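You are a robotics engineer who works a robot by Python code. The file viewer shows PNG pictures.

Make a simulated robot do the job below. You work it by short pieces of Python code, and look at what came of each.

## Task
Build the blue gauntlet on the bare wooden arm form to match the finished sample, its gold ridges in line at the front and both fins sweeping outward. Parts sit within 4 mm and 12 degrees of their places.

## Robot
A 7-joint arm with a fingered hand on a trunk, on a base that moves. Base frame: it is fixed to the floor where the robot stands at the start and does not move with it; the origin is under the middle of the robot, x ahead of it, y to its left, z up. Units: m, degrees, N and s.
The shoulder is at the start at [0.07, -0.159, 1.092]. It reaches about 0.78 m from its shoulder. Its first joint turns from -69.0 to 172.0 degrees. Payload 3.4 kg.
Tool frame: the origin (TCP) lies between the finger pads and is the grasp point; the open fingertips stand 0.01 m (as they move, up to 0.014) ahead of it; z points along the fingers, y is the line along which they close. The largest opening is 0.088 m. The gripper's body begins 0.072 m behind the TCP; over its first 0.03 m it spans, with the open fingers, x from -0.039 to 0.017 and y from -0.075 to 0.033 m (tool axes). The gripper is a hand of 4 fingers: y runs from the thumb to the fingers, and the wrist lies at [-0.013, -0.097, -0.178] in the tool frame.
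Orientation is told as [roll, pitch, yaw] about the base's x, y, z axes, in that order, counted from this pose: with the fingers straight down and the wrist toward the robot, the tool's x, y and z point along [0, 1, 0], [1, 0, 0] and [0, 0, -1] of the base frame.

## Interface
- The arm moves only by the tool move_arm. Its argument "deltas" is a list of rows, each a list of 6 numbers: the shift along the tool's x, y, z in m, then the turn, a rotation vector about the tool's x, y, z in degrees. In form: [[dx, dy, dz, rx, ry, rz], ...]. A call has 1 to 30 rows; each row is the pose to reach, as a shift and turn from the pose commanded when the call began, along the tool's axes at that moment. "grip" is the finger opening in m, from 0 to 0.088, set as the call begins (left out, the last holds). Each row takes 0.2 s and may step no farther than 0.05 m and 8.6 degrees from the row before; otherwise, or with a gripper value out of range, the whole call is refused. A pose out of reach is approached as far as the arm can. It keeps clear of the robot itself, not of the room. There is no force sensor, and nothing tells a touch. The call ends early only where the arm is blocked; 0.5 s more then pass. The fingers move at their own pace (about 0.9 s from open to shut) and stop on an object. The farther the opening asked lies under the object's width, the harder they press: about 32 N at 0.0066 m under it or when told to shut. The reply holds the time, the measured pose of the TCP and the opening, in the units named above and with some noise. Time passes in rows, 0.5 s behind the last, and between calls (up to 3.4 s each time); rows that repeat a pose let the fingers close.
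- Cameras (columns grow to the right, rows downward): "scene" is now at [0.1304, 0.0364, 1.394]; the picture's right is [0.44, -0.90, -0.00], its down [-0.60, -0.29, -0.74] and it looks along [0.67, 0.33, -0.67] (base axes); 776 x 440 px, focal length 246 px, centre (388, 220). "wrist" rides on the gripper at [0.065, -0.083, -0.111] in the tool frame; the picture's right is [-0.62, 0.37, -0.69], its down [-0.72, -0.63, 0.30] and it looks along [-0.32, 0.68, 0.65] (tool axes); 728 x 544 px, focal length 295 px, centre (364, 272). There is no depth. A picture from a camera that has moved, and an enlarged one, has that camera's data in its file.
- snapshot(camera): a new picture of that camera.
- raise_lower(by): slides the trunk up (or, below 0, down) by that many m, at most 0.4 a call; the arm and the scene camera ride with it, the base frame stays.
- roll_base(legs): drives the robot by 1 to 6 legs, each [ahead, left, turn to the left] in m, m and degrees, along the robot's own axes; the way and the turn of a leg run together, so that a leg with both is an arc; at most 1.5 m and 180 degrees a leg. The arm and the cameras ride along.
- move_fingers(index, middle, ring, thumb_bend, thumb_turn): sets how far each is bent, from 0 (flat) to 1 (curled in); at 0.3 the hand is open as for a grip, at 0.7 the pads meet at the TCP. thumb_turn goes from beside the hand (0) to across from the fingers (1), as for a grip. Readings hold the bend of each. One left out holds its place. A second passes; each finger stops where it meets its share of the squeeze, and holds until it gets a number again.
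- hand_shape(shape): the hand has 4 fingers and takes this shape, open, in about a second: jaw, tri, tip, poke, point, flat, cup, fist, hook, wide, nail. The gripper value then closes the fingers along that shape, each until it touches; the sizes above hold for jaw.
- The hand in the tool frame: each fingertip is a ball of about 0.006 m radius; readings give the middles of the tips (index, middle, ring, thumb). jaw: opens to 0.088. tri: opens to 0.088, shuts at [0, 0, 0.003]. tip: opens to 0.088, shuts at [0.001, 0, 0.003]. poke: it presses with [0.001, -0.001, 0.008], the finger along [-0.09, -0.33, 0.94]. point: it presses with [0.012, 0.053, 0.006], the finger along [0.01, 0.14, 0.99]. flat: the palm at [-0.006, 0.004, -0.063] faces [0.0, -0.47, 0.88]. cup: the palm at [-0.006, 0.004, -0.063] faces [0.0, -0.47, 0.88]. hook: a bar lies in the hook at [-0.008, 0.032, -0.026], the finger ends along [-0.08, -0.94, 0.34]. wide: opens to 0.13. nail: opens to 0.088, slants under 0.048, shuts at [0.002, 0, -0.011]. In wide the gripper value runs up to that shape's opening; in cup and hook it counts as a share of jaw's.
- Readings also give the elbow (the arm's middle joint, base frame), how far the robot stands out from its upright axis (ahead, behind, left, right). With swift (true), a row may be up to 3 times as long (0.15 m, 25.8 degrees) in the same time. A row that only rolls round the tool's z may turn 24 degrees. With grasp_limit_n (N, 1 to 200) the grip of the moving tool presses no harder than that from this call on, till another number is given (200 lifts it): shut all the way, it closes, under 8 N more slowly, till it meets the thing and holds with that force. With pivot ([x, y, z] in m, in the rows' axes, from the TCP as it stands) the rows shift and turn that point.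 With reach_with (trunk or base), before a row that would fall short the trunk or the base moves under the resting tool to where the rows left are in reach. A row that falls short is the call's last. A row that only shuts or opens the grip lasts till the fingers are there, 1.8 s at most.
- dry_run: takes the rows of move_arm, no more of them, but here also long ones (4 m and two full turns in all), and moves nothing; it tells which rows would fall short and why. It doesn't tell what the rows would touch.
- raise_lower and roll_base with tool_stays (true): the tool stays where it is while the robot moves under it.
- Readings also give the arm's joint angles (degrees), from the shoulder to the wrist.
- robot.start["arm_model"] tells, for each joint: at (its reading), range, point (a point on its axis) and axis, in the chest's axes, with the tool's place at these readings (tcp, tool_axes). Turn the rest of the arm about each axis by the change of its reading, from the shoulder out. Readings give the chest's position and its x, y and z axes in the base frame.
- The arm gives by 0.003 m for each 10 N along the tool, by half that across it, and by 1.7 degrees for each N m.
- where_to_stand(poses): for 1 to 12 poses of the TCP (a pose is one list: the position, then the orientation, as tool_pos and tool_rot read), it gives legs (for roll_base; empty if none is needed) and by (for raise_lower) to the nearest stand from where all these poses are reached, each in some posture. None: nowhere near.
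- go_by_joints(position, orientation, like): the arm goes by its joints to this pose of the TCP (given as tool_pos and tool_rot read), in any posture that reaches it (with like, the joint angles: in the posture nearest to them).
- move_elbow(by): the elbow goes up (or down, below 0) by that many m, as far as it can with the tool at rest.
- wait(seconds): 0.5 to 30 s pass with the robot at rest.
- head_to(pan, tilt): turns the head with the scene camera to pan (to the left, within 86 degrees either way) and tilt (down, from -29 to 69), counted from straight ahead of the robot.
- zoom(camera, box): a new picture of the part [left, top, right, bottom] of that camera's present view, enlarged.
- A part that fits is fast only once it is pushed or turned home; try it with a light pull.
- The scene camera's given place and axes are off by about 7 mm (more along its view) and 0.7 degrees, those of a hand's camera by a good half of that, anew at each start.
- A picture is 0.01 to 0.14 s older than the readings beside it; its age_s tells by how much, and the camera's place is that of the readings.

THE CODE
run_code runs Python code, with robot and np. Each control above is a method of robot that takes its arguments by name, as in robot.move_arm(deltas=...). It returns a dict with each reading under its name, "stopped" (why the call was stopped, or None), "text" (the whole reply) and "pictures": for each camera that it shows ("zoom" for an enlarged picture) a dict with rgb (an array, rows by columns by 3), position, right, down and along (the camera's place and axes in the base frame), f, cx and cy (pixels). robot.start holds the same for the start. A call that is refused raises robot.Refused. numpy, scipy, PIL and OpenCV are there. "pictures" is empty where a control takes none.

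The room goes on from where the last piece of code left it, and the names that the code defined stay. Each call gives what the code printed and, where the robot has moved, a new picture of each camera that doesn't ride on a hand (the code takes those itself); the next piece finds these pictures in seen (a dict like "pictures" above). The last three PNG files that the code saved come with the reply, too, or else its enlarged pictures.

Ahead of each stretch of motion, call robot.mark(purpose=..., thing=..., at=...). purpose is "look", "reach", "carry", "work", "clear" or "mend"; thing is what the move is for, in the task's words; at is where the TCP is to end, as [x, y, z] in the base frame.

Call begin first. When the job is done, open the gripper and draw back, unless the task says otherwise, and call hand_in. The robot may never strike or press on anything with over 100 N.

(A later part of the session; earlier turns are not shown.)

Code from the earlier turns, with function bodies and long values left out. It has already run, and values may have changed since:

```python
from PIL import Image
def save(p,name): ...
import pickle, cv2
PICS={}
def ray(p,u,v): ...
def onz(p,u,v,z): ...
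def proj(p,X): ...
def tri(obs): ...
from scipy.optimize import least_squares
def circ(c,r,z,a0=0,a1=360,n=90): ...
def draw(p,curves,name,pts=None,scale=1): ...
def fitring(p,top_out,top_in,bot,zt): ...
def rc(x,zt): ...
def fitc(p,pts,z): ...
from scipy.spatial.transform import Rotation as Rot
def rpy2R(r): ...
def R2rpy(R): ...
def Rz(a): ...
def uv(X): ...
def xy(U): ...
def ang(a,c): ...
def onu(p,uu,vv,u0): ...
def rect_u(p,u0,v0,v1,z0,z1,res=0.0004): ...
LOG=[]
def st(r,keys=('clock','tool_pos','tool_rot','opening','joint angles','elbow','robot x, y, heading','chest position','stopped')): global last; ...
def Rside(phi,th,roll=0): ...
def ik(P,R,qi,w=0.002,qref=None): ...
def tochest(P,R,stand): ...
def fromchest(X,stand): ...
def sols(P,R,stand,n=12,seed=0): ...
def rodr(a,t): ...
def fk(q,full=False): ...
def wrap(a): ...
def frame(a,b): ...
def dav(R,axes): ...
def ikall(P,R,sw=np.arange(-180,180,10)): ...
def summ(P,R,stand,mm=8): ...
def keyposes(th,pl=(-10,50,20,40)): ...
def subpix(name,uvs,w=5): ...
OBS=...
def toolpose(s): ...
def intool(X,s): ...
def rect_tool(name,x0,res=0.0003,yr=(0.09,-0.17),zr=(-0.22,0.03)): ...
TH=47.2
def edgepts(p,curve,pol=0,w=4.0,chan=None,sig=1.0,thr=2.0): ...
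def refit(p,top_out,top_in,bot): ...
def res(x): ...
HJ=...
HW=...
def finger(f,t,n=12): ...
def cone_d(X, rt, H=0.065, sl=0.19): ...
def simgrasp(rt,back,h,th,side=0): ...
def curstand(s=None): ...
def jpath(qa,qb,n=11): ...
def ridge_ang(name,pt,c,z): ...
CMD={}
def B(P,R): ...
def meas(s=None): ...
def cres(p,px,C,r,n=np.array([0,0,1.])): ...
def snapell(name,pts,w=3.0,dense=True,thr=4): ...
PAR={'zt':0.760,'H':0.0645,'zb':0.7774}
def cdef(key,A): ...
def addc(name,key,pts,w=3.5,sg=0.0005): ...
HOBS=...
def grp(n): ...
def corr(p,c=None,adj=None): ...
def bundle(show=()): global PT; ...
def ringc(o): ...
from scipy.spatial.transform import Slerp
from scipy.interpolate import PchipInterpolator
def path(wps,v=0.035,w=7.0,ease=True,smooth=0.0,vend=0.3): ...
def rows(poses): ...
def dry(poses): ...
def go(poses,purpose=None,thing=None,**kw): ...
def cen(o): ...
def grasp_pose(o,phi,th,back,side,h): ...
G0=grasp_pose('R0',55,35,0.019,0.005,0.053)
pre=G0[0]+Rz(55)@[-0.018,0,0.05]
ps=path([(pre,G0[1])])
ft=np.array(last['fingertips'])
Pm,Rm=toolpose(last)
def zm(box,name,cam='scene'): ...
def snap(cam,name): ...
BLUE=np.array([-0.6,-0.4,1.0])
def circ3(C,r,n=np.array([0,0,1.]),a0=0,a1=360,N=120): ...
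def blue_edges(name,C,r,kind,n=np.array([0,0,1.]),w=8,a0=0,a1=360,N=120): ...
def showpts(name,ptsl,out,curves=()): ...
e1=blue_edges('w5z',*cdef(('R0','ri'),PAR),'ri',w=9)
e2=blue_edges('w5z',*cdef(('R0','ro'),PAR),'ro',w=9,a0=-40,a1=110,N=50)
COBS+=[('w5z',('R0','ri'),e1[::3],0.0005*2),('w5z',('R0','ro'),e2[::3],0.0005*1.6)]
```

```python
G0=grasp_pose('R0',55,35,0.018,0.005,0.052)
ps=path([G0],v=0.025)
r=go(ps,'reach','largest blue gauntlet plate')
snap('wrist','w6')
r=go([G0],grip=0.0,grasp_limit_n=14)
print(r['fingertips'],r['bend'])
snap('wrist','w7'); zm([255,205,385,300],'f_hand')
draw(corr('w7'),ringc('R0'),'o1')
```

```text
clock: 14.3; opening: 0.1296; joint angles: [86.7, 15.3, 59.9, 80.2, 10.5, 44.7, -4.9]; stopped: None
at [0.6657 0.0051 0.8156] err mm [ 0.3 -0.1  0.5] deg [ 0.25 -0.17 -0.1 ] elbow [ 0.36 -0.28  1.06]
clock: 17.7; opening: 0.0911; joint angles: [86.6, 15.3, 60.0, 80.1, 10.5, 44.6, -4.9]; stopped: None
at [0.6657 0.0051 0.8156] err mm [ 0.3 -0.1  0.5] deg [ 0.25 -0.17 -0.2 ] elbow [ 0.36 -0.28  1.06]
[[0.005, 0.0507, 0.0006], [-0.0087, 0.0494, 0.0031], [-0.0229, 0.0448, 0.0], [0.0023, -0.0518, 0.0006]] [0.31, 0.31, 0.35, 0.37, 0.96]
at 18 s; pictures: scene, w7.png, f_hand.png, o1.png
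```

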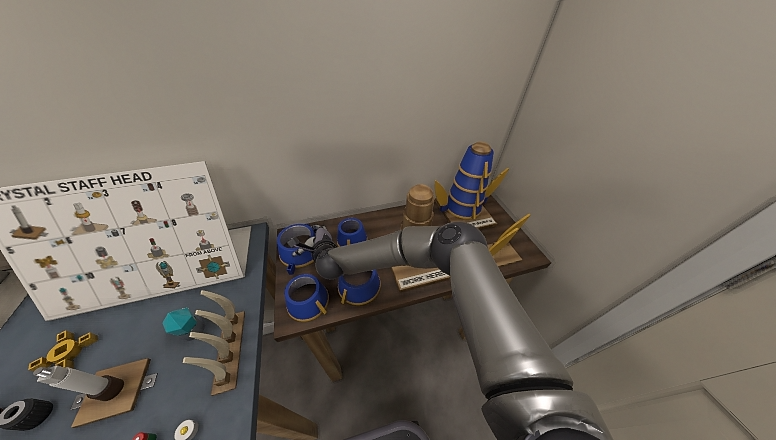

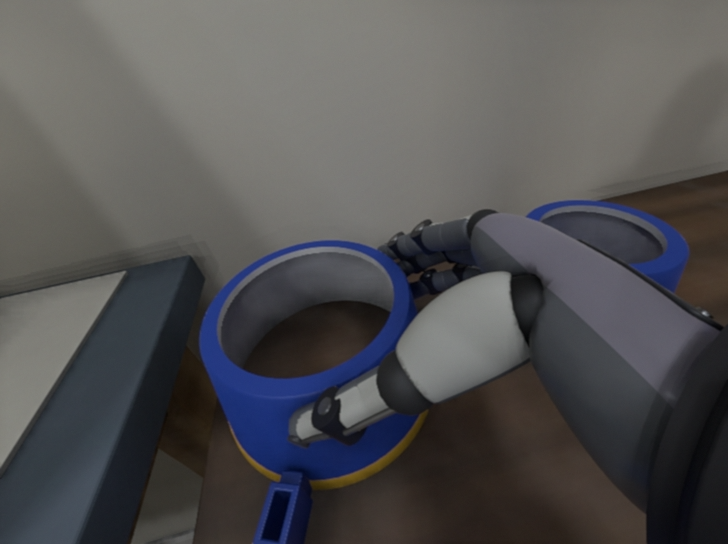

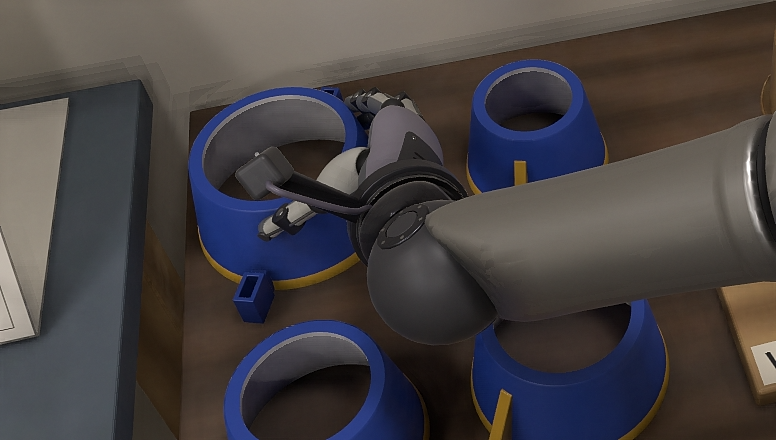

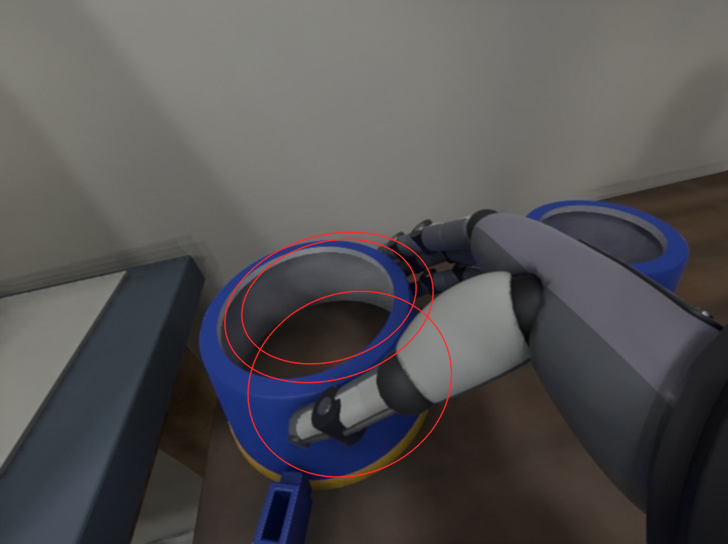

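```python
def fitpose(o,views,C0,n0=np.array([0,0,1.]),ws=(25,12,5),tiltsd=0.1,out=None,verbose=True):
    """views: list of (picture, [(kind,a0,a1)...]); returns top centre and axis in the base frame"""
    C=np.array(C0,float); n=np.array(n0,float)
    for w in ws:
        E=[]
        for nm,parts in views:
            for kind,a0,a1 in parts:
                sc=PICS[nm]['f']/np.linalg.norm(C-PICS[nm]['position'])/3000
                pts=blue_edges(nm,C,PAR[o+kind],kind,n,w=max(3,round(w*sc)),a0=a0,a1=a1,N=max(8,int((a1-a0)/4)))
                if len(pts): E.append((nm,corr(nm),kind,pts))
        def res(x):
            nn=np.array([x[3],x[4],1.]); return np.concatenate([cres(p,pts,x[:3],PAR[o+k],nn)/0.0003 for _,p,k,pts in E]+[(x[3:5]-n0[:2]/n0[2])/tiltsd*3])
        s=least_squares(res,[*C,n[0]/n[2],n[1]/n[2]],loss='cauchy',x_scale=0.01); C=s.x[:3]; n=np.array([*s.x[3:5],1]); n/=np.linalg.norm(n)
    if verbose: print(o,'top',uv(C).round(4),'tilt(u,v) deg',np.degrees(uv(n)[:2]).round(1),'med res',np.median(np.abs(s.fun)).round(2),'n',len(s.fun))
    if out:
        for i,(nm,_) in enumerate(views): showpts(nm,[e[3] for e in E if e[0]==nm],out+str(i),[circ3(C,PAR[o+'ri'],n),circ3(C,PAR[o+'ro'],n),circ3(C-n*PAR['H'],PAR[o+'rb'],n)])
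    return C,n
zm([170,215,470,544],'w7z',cam='wrist')
C0=xy(cen('R0')+[0.002,0.012,PAR['zt']+PAR['H']])
C,n=fitpose('R0',[('w7z',[('ri',0,360),('ro',-20,110)]),('f_hand',[('ri',-60,150),('ro',-10,110)])],C0,out='o')
print('in tool',intool(C,last).round(4))
C6,n6=fitpose('R0',[('w6',[('ri',0,360),('ro',-20,110)])],xy(cen('R0')+[0,0,PAR['zt']+PAR['H']]),ws=(10,6))
```

```text
R0 top [0.6781 0.029  0.8263] tilt(u,v) deg [-0.5  0. ] med res 0.5 n 204
in tool [ 0.024  -0.0036  0.0158]
R0 top [0.6802 0.0172 0.8267] tilt(u,v) deg [-0.2  0.3] med res 0.36 n 124
at 18 s; pictures: w7z.png, o0.png, o1.png
```

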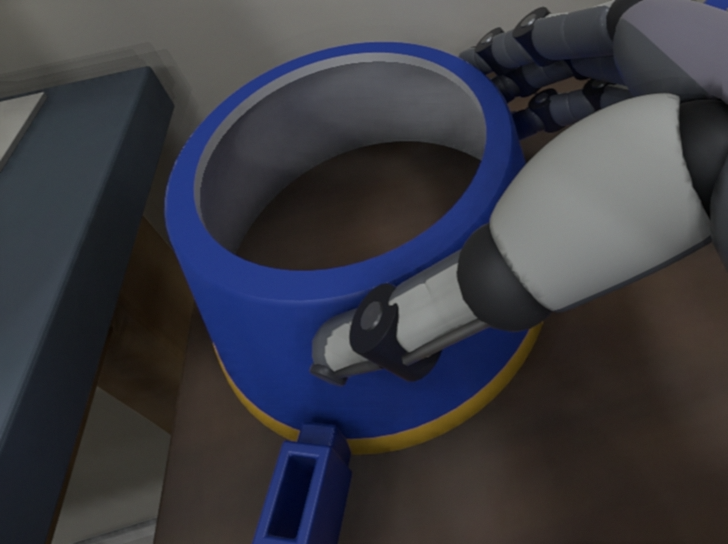

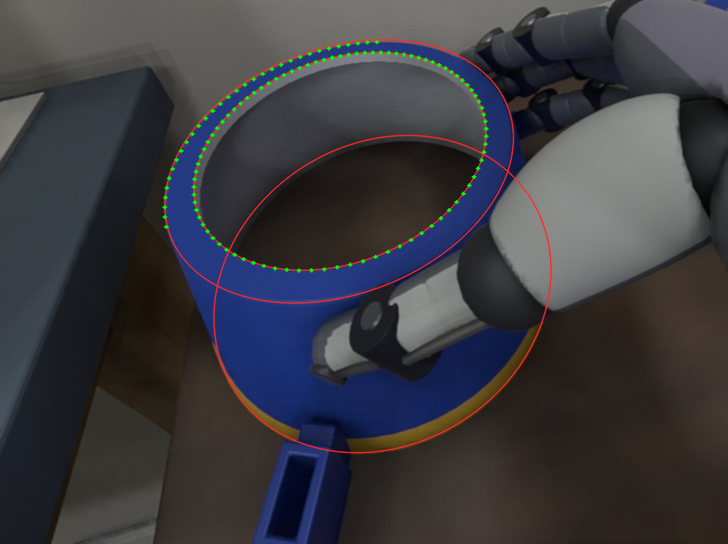

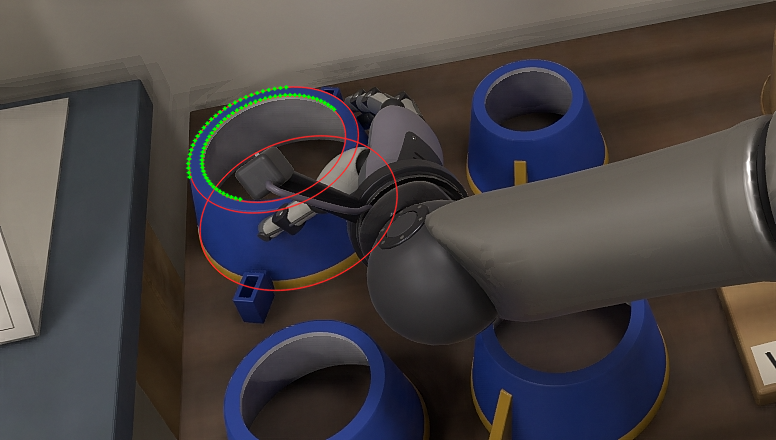

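```python
Ct=intool(C,last); nt=toolpose(last)[1].T@n
def inhand(o,name,extra=(),out=None,ws=(16,8,4),parts=(('ri',0,360),('ro',-60,60))):
    global Ct,nt
    zm([170,200,480,544],name,cam='wrist'); Pm,Rm=toolpose(last)
    phi=np.degrees(np.arctan2(*uv(Rm[:,2])[1::-1]))
    pr=[(k,a+phi,b+phi) for k,a,b in parts]
    C,n=fitpose(o,[(name,pr)]+list(extra),Pm+Rm@Ct,Rm@nt,ws=ws,out=out)
    Ct=intool(C,last); nt=Rm.T@n; print('in tool',Ct.round(4),nt.round(3),'tips',np.array(last['fingertips'])[:,1]); return C,n
ps=path([(G0[0]+[0,0,0.012],G0[1])],v=0.006,ease=False)
r=go(ps,'carry','largest blue gauntlet plate')
C,n=inhand('R0','w8z',out='o')
```

```text
clock: 18.6; opening: 0.0901; joint angles: [88.3, 15.7, 60.0, 81.6, 12.2, 45.2, -5.7]; stopped: None
at [0.6653 0.0051 0.8262] err mm [-0.2 -0.1 -0.9] deg [ 0.11 -0.2  -0.2 ] elbow [ 0.36 -0.28  1.06]
R0 top [0.6772 0.0324 0.8337] tilt(u,v) deg [3.4 4.4] med res 0.36 n 122
in tool [ 0.0228 -0.006   0.0196] [ 0.872  0.006 -0.489] tips [ 0.0486  0.0469  0.0443 -0.0525]
at 19 s; pictures: scene, w8z.png, o0.png
```

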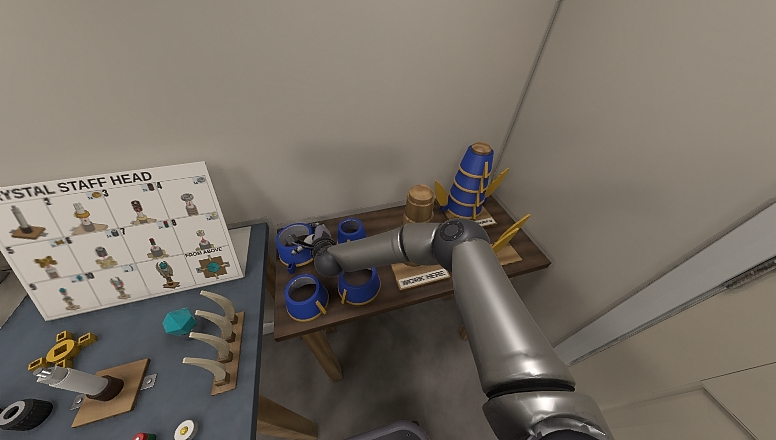

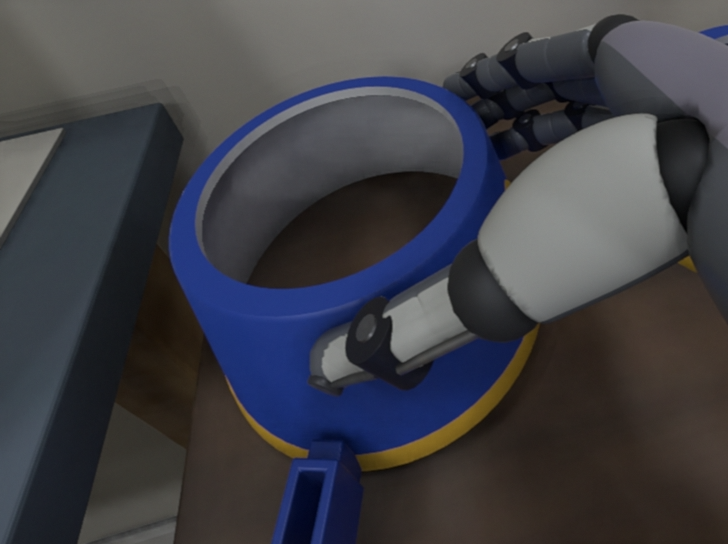

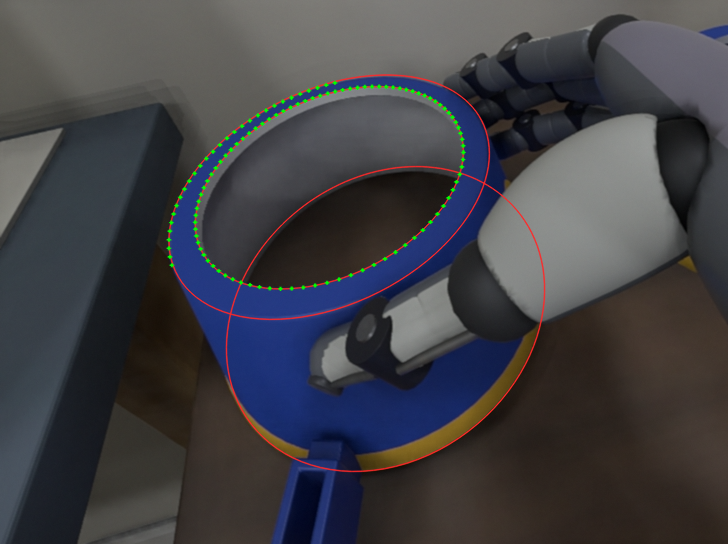

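```python
r=robot.wait(seconds=1.0); st(r,('clock','opening','bend','fingertips'))
C,n=inhand('R0','w9z',out='o')
zm([255,205,345,290],'g_hand')
```

```text
clock: 19.6; opening: 0.0759; bend: [0.36, 0.41, 0.4, 0.32, 0.98]; fingertips: [[0.0054, 0.0426, 0.0034], [-0.0093, 0.0384, 0.0026], [-0.0228, 0.0398, -0.0003], [-0.0005, -0.0398, 0.0041]]
R0 top [0.6869 0.0412 0.8279] tilt(u,v) deg [-0.3  0.3] med res 0.34 n 122
in tool [ 0.025  -0.0029  0.0339] [ 0.823 -0.008 -0.568] tips [ 0.0426  0.0384  0.0398 -0.0398]
at 20 s; pictures: scene, w9z.png, o0.png, g_hand.png
```

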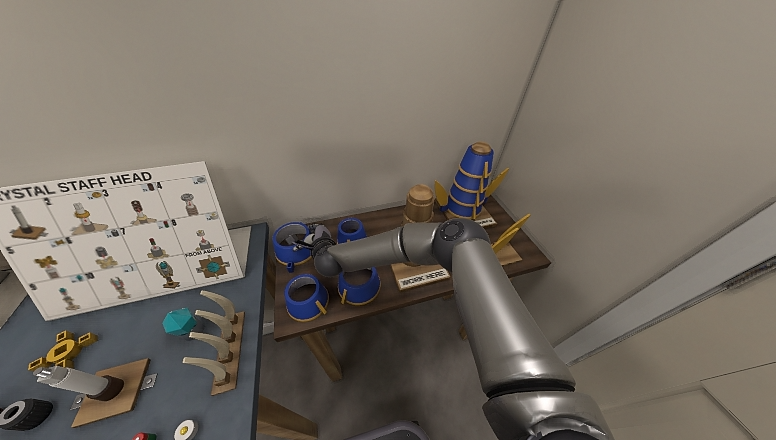

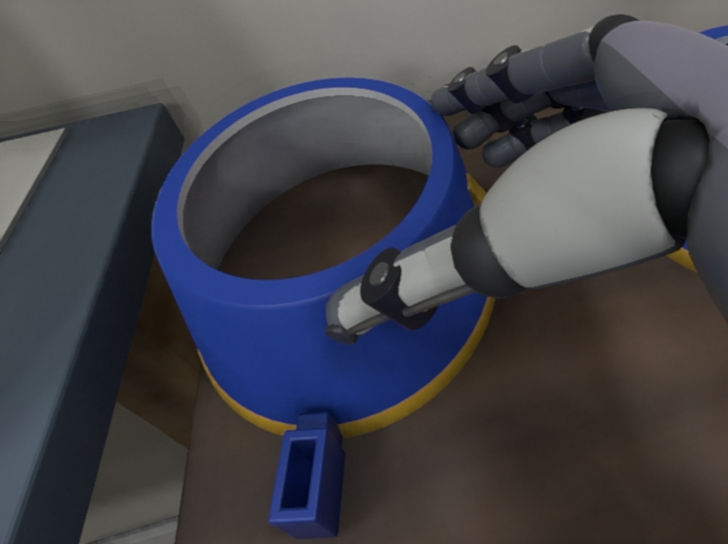

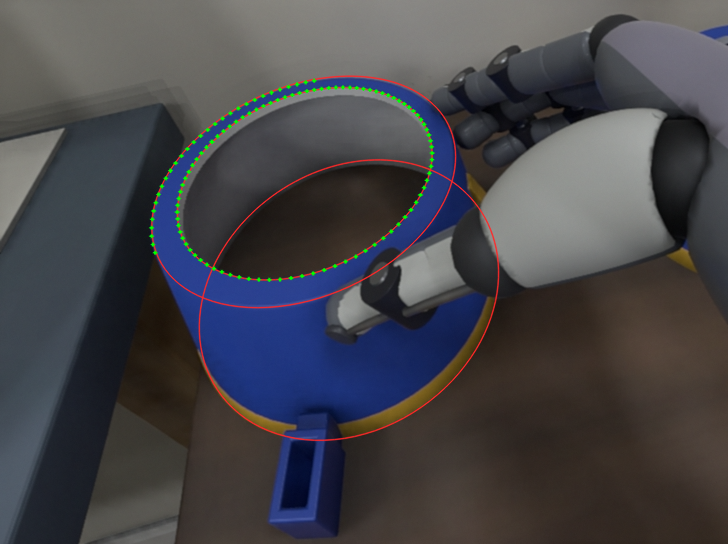

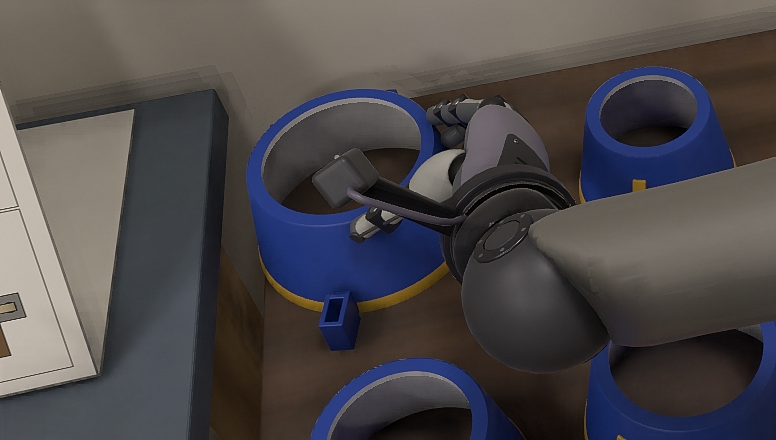

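```python
R30=Rside(55,30)
r=go([(CMD['P']+[0,0,-0.002],Rside(55,32.5)),(CMD['P']+[0,0,-0.004],R30),(CMD['P']+[0,0,-0.004],R30)],'mend','largest blue gauntlet plate',grip=0.13)
print(r['fingertips'],r['bend'])
zm([170,200,480,544],'w10z',cam='wrist'); zm([255,205,345,290],'h_hand')
C,n=fitpose('R0',[('w10z',[('ri',0,360),('ro',0,110)]),('h_hand',[('ri',-60,150),('ro',-10,110)])],C,ws=(20,10,5),out='o')
```

```text
clock: 20.8; opening: 0.1247; joint angles: [84.9, 17.0, 61.7, 81.1, 3.7, 44.9, 0.4]; stopped: None
at [0.6652 0.0055 0.8227] err mm [-0.3  0.4 -0.4] deg [-0.16  0.11 -0.1 ] elbow [ 0.36 -0.29  1.05]
[[0.005, 0.0679, -0.0102], [-0.0093, 0.0675, -0.0075], [-0.0231, 0.0693, -0.0131], [-0.001, -0.0685, -0.0117]] [0.15, 0.19, 0.13, 0.01, 1.0]
R0 top [0.6877 0.0424 0.8262] tilt(u,v) deg [-0.6  0.2] med res 0.31 n 163
at 21 s; pictures: scene, h_hand.png, o0.png, o1.png
```

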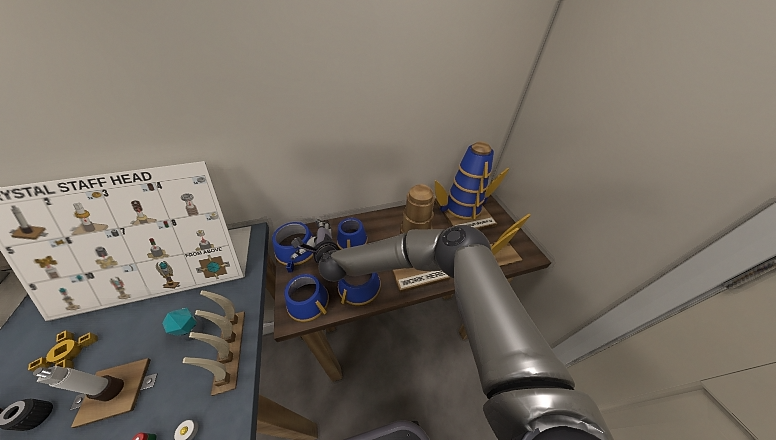

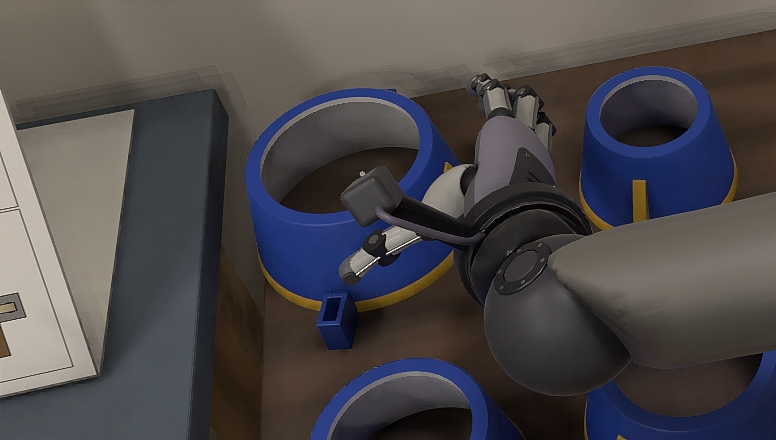

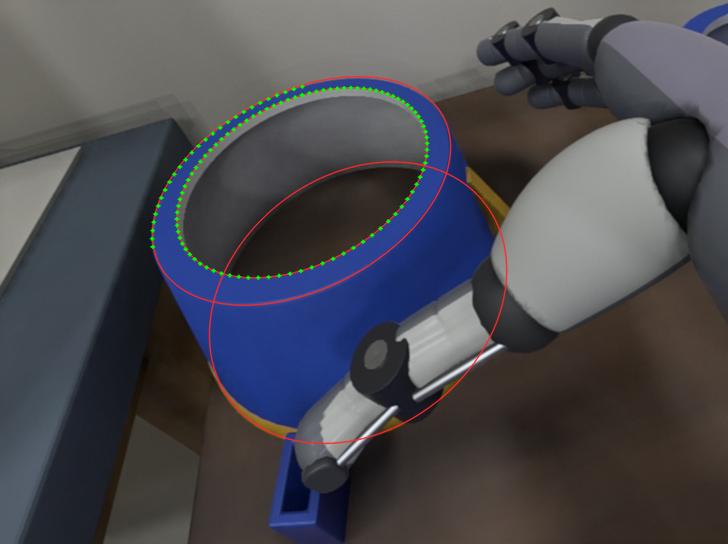

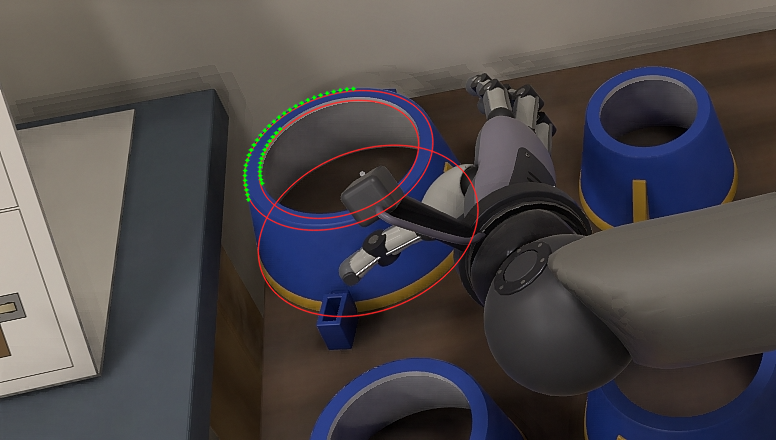

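```python
PAR0=dict(PAR); R0now=uv(C)
r=robot.move_fingers(thumb_bend=0.3); st(r,('clock','opening','shape','bend','fingertips'))
zm([230,170,560,470],'w11z',cam='wrist'); zm([270,215,335,280],'i_hand')
def dump(rt,back,side,h,th):
    print(back,side,h,simgrasp(rt,back,h,th,side))
for back,side in ((0.016,0.0075),(0.014,0.008),(0.012,0.009),(0.010,0.009),(0.008,0.010)): dump(0.0514,back,side,0.052,30)
```

```text
clock: 21.8; opening: 0.1057; shape: fingers; bend: [0.13, 0.15, 0.12, 0.29, 1.0]; fingertips: [[0.0059, 0.0699, -0.012], [-0.0086, 0.0706, -0.0106], [-0.0233, 0.0712, -0.0143], [-0.0116, -0.0494, -0.0004]]
0.016 0.0075 0.052 index: t=0.69 s=2.92 z=0.059 wedge=22 clear=7 | middle: t=0.64 s=3.00 z=0.046 wedge=26 clear=9 | ring: t=0.61 s=3.00 z=0.034 wedge=34 clear=8 | thumb: t=0.05 s=2.67 z=0.054 wedge=23 clear=10
0.014 0.008 0.052 index: t=0.74 s=2.67 z=0.061 wedge=23 clear=6 | middle: t=0.69 s=3.00 z=0.046 wedge=25 clear=7 | ring: t=0.67 s=3.00 z=0.035 wedge=33 clear=7 | thumb: t=0.06 s=2.50 z=0.055 wedge=23 clear=9
0.012 0.009 0.052 index: t=0.81 s=2.50 z=0.062 wedge=23 clear=4 | middle: t=0.76 s=3.00 z=0.047 wedge=24 clear=6 | ring: t=0.76 s=3.00 z=0.035 wedge=32 clear=5 | thumb: t=0.05 s=2.33 z=0.056 wedge=24 clear=8
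0.01 0.009 0.052 index: t=0.84 s=2.25 z=0.064 wedge=24 clear=3 | middle: t=0.79 s=3.00 z=0.047 wedge=23 clear=5 | ring: t=0.81 s=3.00 z=0.035 wedge=30 clear=4 | thumb: t=0.09 s=2.17 z=0.058 wedge=24 clear=7
0.008 0.01 0.052 index: t=0.92 s=2.17 z=0.065 wedge=25 clear=2 | middle: t=0.85 s=2.83 z=0.048 wedge=23 clear=3 | ring: t=0.89 s=3.00 z=0.036 wedge=29 clear=2 | thumb: t=0.09 s=1.83 z=0.061 wedge=28 clear=6
at 22 s; pictures: scene, w11z.png, i_hand.png
```

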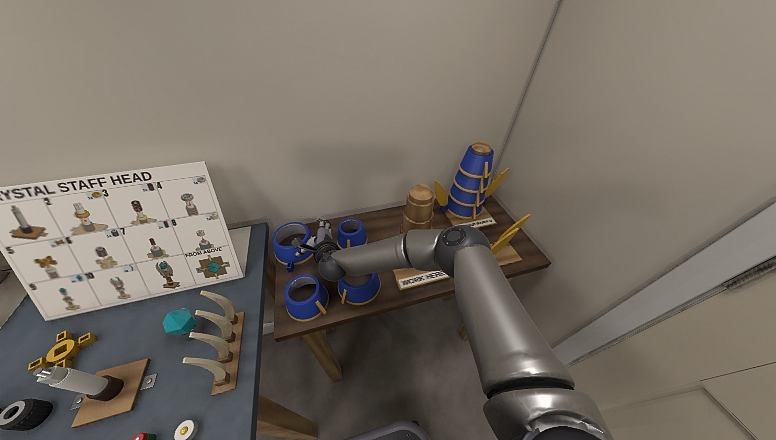

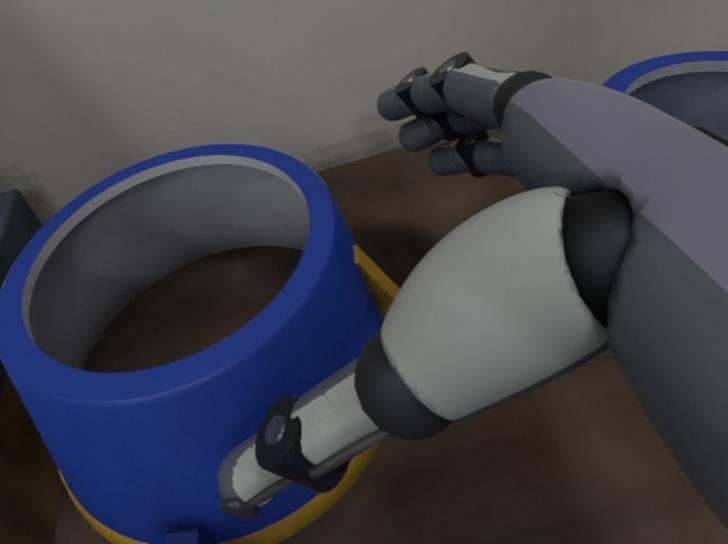

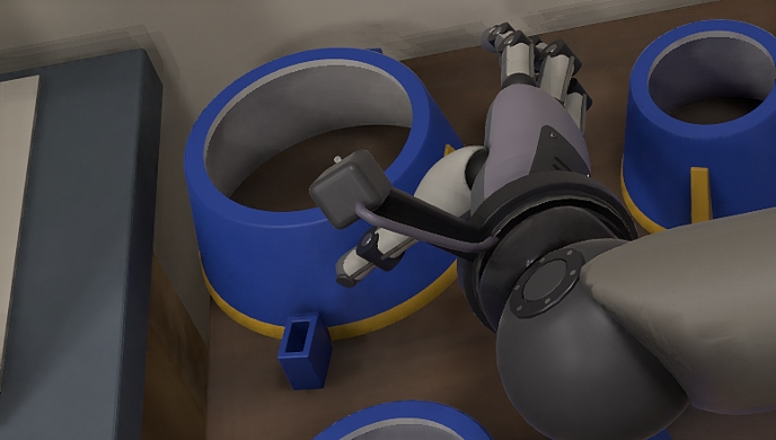

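```python
HJ['thumb']=[[.006,-.026,-.081],[-.004,-.035,-.042],[-.0088,-.0447,-.0165],[-.0116,-.0494,-.0004]]
HW['thumb']=[[.006,-.026,-.081],[-.004,-.037,-.0434],[-.0088,-.055,-.023],[-.0116,-.0697,-.0113]]
Pm,Rm=toolpose(last)
draw(corr('w11z'),[np.array(HJ['thumb'])@Rm.T+Pm,np.array(HW['index'])@Rm.T+Pm],'o1',pts=np.array(HJ['thumb'])@Rm.T+Pm)
draw(corr('i_hand'),[np.array(HJ['thumb'])@Rm.T+Pm],'o2',pts=np.array(HJ['thumb'])@Rm.T+Pm)
for back,side,h in ((0.014,0.009,0.054),(0.012,0.009,0.054),(0.010,0.010,0.054),(0.008,0.010,0.054),(0.008,0.009,0.056),(0.006,0.010,0.056)): dump(0.0514,back,side,h,30)
X=(onz(corr('i_hand'),292,389,PAR['zt']+0.001)+onz(corr('i_hand'),321,388,PAR['zt']+0.001))/2
print('socket dir',ang(X,C)-TH,np.hypot(*(X-C)[:2]))
X=(onz(corr('e_hand'),262,314,PAR['zt']+0.001)+onz(corr('e_hand'),283,315,PAR['zt']+0.001))/2
print('before',ang(X,xy(cen('R0')))-TH)
```

```text
0.014 0.009 0.054 index: t=0.76 s=2.75 z=0.063 wedge=23 clear=5 | middle: t=0.71 s=3.00 z=0.048 wedge=26 clear=7 | ring: t=0.70 s=3.00 z=0.037 wedge=33 clear=6 | thumb: t=-0.02 s=3.00 z=0.043 wedge=22 clear=10
0.012 0.009 0.054 index: t=0.80 s=2.50 z=0.064 wedge=23 clear=4 | middle: t=0.74 s=3.00 z=0.049 wedge=24 clear=6 | ring: t=0.74 s=3.00 z=0.037 wedge=32 clear=5 | thumb: t=0.01 s=2.83 z=0.045 wedge=22 clear=9
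0.01 0.01 0.054 index: t=0.87 s=2.42 z=0.065 wedge=25 clear=3 | middle: t=0.81 s=3.00 z=0.049 wedge=23 clear=4 | ring: t=0.83 s=3.00 z=0.038 wedge=31 clear=3 | thumb: t=-0.00 s=2.75 z=0.046 wedge=21 clear=8
0.008 0.01 0.054 index: t=0.90 s=2.42 z=0.065 wedge=24 clear=2 | middle: t=0.84 s=2.83 z=0.050 wedge=23 clear=4 | ring: t=0.87 s=3.00 z=0.038 wedge=29 clear=3 | thumb: t=0.03 s=2.50 z=0.048 wedge=22 clear=7
0.008 0.009 0.056 index: t=0.83 s=2.67 z=0.065 wedge=22 clear=4 | middle: t=0.78 s=2.83 z=0.052 wedge=22 clear=5 | ring: t=0.82 s=3.00 z=0.040 wedge=29 clear=4 | thumb: t=0.06 s=2.42 z=0.051 wedge=24 clear=7
0.006 0.01 0.056 index: t=0.89 s=2.67 z=0.065 wedge=24 clear=2 | middle: t=0.85 s=2.67 z=0.053 wedge=23 clear=3 | ring: t=0.90 s=3.00 z=0.040 wedge=28 clear=2 | thumb: t=0.05 s=2.25 z=0.053 wedge=24 clear=7
socket dir 167.86077321325075 0.0872186120044272
before 159.3791119024762
at 22 s; pictures: o1.png, o2.png
```

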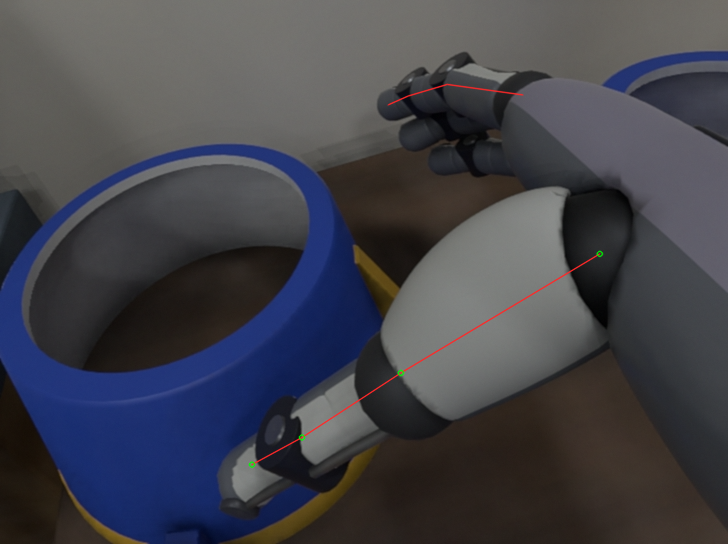

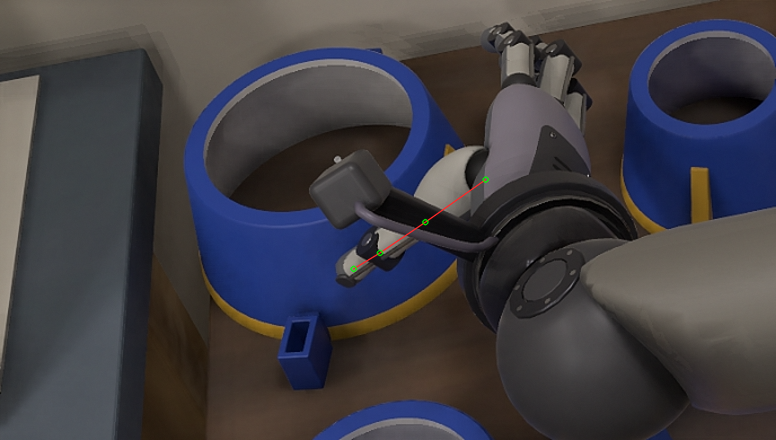

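```python
def gp(c,phi,th,back,side,h): return np.array([c[0],c[1],PAR['zt']+h])+Rz(phi)@[-back,side,0],Rside(phi,th)
G0=gp(R0now,65,30,0.010,0.0105,0.054)
mid=gp(R0now,63,30,0.028,0.009,0.057)
ps=path([mid,G0],v=0.012,w=5,smooth=1); print(len(ps))
r=go(ps,'mend','largest blue gauntlet plate')
Ct=intool(C,last); nt=toolpose(last)[1].T@np.array([0,0,1.])
C,n=inhand('R0','w12z',out='o')
```

```text
6
clock: 23.5; opening: 0.1058; joint angles: [83.4, 13.3, 61.7, 72.4, -1.2, 31.5, 0.7]; stopped: None
at [0.673  0.0368 0.817 ] err mm [-1.  -0.9 -0.1] deg [-0.27 -0.1  -0.  ] elbow [ 0.36 -0.27  1.04]
R0 top [0.688  0.0414 0.8269] tilt(u,v) deg [-0.2  0.3] med res 0.31 n 121
in tool [0.0138 0.0117 0.0041] [ 0.866 -0.001 -0.5  ] tips [ 0.0699  0.0706  0.0712 -0.0494]
at 23 s; pictures: scene, w12z.png, o0.png
```

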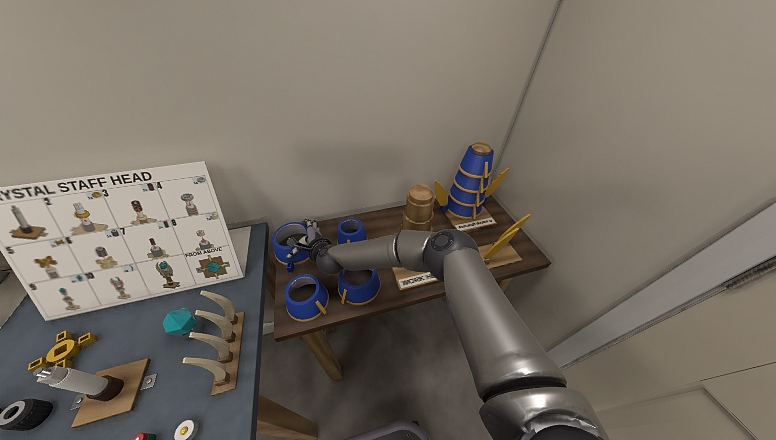

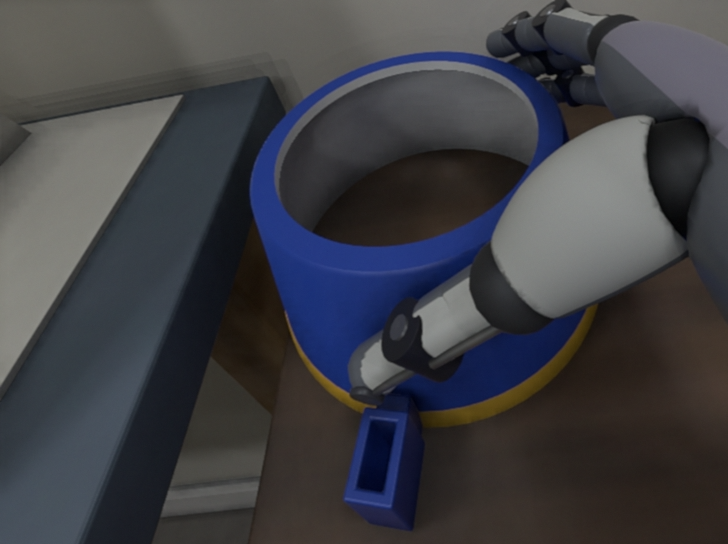

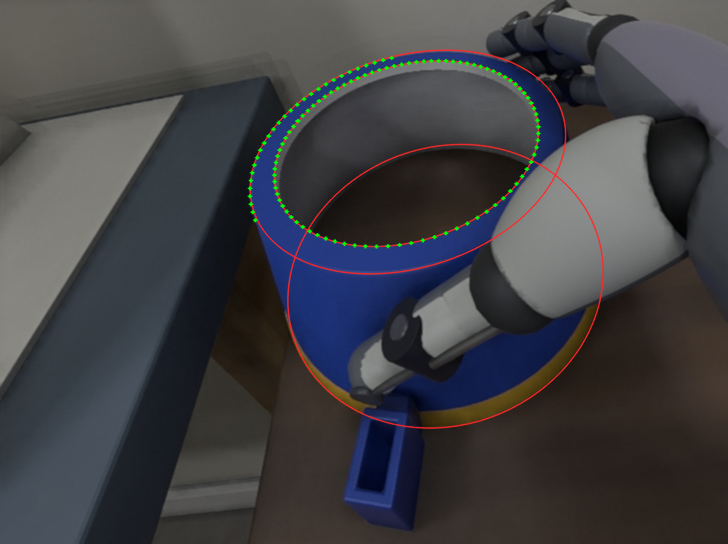

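```python
r=robot.move_fingers(index=0.33,middle=0.33,ring=0.33,thumb_bend=0.45); st(r,('clock','opening','shape','bend','fingertips'))
C,n=inhand('R0','w13z',out='o')
```

```text
clock: 24.8; opening: 0.0986; shape: fingers; bend: [0.22, 0.24, 0.25, 0.09, 1.0]; fingertips: [[0.0062, 0.0602, -0.0031], [-0.01, 0.0591, -0.0021], [-0.0243, 0.0577, -0.0041], [-0.0106, -0.0517, -0.0009]]
R0 top [0.6798 0.0489 0.8269] tilt(u,v) deg [-0.3  0.3] med res 0.29 n 122
in tool [0.0147 0.0003 0.0071] [ 0.865 -0.002 -0.501] tips [ 0.0602  0.0591  0.0577 -0.0517]
at 25 s; pictures: scene, w13z.png, o0.png
```

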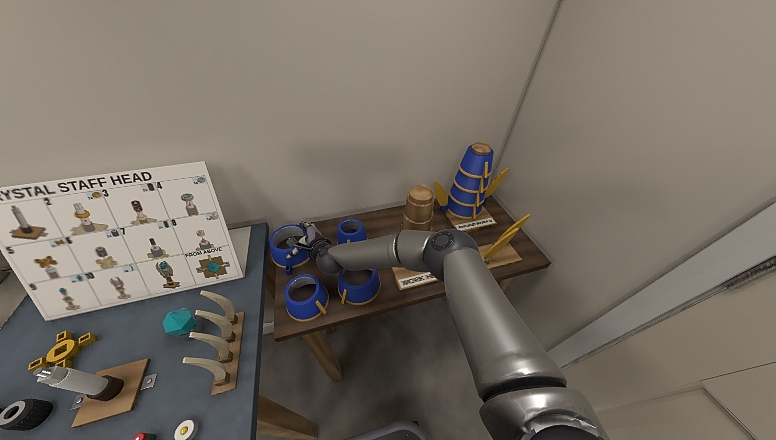

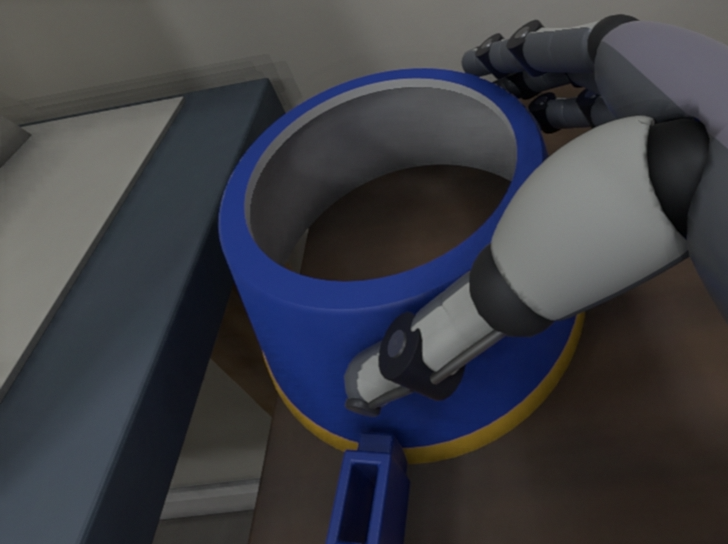

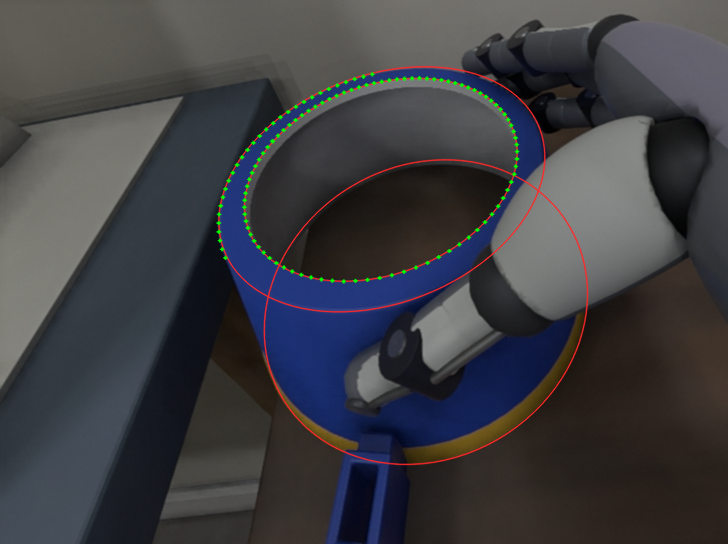

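```python
ps=path([(G0[0]+[0,0,0.012],G0[1])],v=0.006,ease=False)
r=go(ps,'carry','largest blue gauntlet plate'); print(r['fingertips'],r['bend'])
C,n=inhand('R0','w14z')
r=robot.wait(seconds=1.0); st(r,('clock','opening','bend','fingertips'))
C,n=inhand('R0','w15z',out='o')
```

```text
clock: 26.4; opening: 0.095; joint angles: [85.6, 13.7, 61.1, 74.2, 1.1, 31.9, -0.1]; stopped: None
at [0.6737 0.0385 0.8281] err mm [-0.2  0.8 -1. ] deg [-0.27 -0.1  -0.  ] elbow [ 0.36 -0.27  1.05]
[[0.0062, 0.0561, -0.0004], [-0.0108, 0.0549, -0.001], [-0.0236, 0.0543, -0.0029], [-0.0107, -0.0519, -0.0022]] [0.24, 0.27, 0.27, 0.14, 1.0]
R0 top [0.6782 0.0537 0.8348] tilt(u,v) deg [4.2 6.1] med res 0.28 n 122
in tool [ 0.0137 -0.0023  0.0102] [ 0.921  0.025 -0.389] tips [ 0.0561  0.0549  0.0543 -0.0519]
clock: 27.4; opening: 0.0949; bend: [0.24, 0.27, 0.27, 0.14, 1.0]; fingertips: [[0.0056, 0.0556, -0.0001], [-0.0108, 0.0549, -0.001], [-0.0236, 0.0543, -0.0029], [-0.0107, -0.0519, -0.0022]]
R0 top [0.6783 0.0538 0.8349] tilt(u,v) deg [4.2 6.1] med res 0.27 n 122
in tool [ 0.0137 -0.0023  0.0103] [ 0.921  0.025 -0.389] tips [ 0.0556  0.0549  0.0543 -0.0519]
at 27 s; pictures: scene, w14z.png, w15z.png, o0.png
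```

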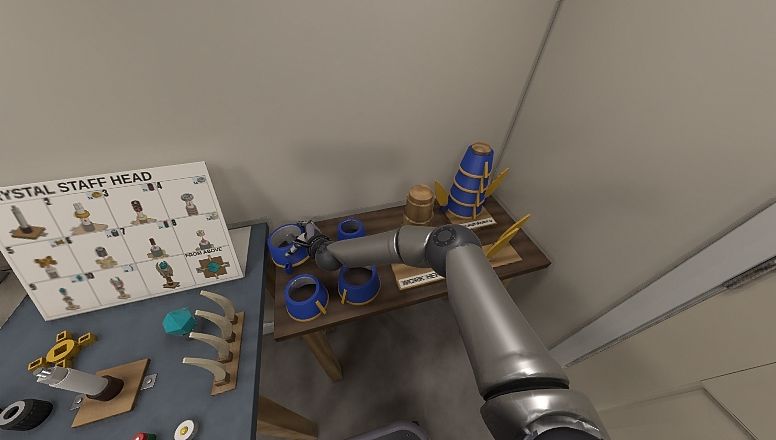

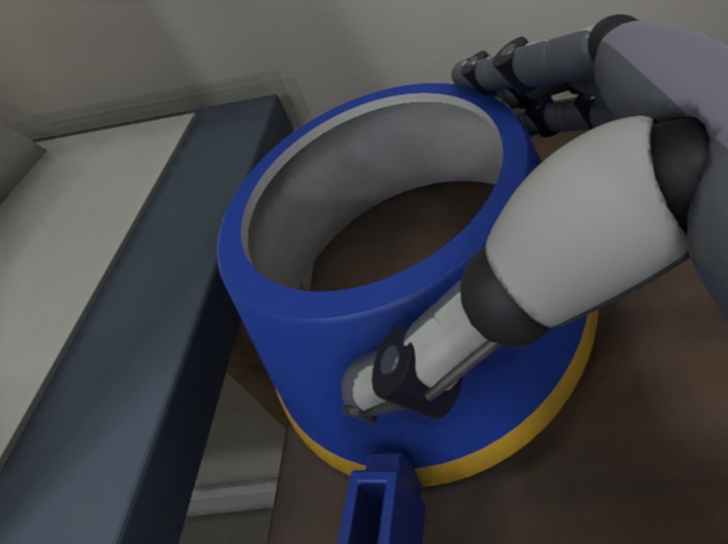

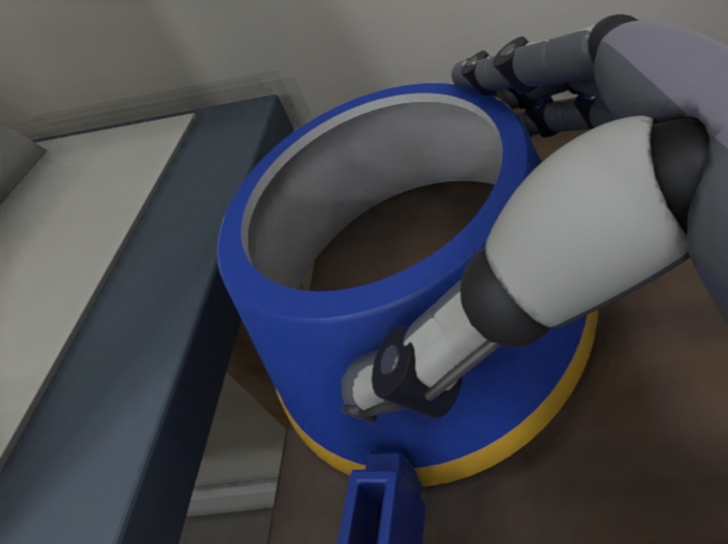

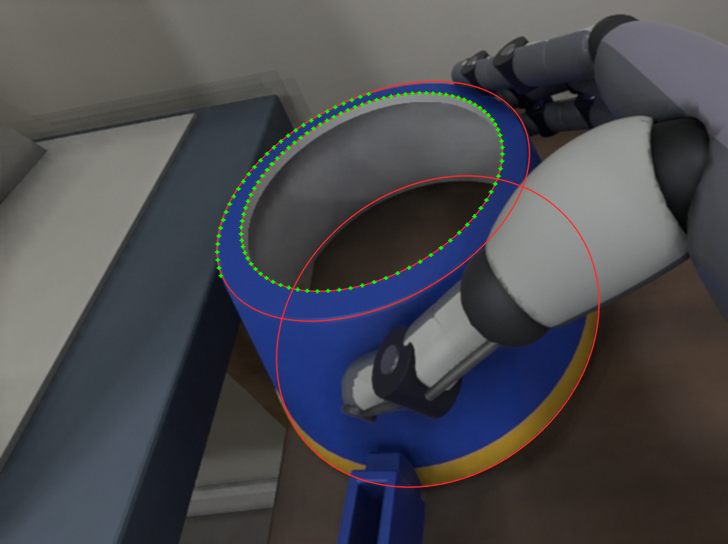

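```python
ps=path([(G0[0]+[0,0,0.018],Rside(65,23))],v=0.004,w=2.5,ease=False); print(len(ps))
r=go(ps,'carry','largest blue gauntlet plate'); print(r['fingertips'],r['bend'])
C,n=inhand('R0','w16z',out='o'); zm([255,205,345,290],'j_hand')
print('lowest rim point above table', C[2]-PAR['H']*n[2]-PAR['R0rb']*np.hypot(*n[:2])-PAR['zt'])
```

```text
3
clock: 28.5; opening: 0.0846; joint angles: [80.0, 16.5, 67.6, 74.0, -11.7, 31.6, 7.5]; stopped: None
at [0.6732 0.0385 0.8361] err mm [-0.7  0.7  1. ] deg [0. 0. 0.] elbow [ 0.36 -0.28  1.03]
[[0.0049, 0.0533, 0.0009], [-0.0114, 0.0516, -0.0001], [-0.0236, 0.0543, -0.0029], [-0.0106, -0.0465, -0.0007]] [0.28, 0.29, 0.28, 0.38, 1.0]
R0 top [0.6849 0.0599 0.8267] tilt(u,v) deg [-0.3  0.3] med res 0.33 n 122
in tool [0.0009 0.0015 0.0261] [ 0.921 -0.007 -0.389] tips [ 0.0533  0.0516  0.0543 -0.0465]
lowest rim point above table -0.0017203092644687557
at 28 s; pictures: scene, w16z.png, o0.png, j_hand.png
```

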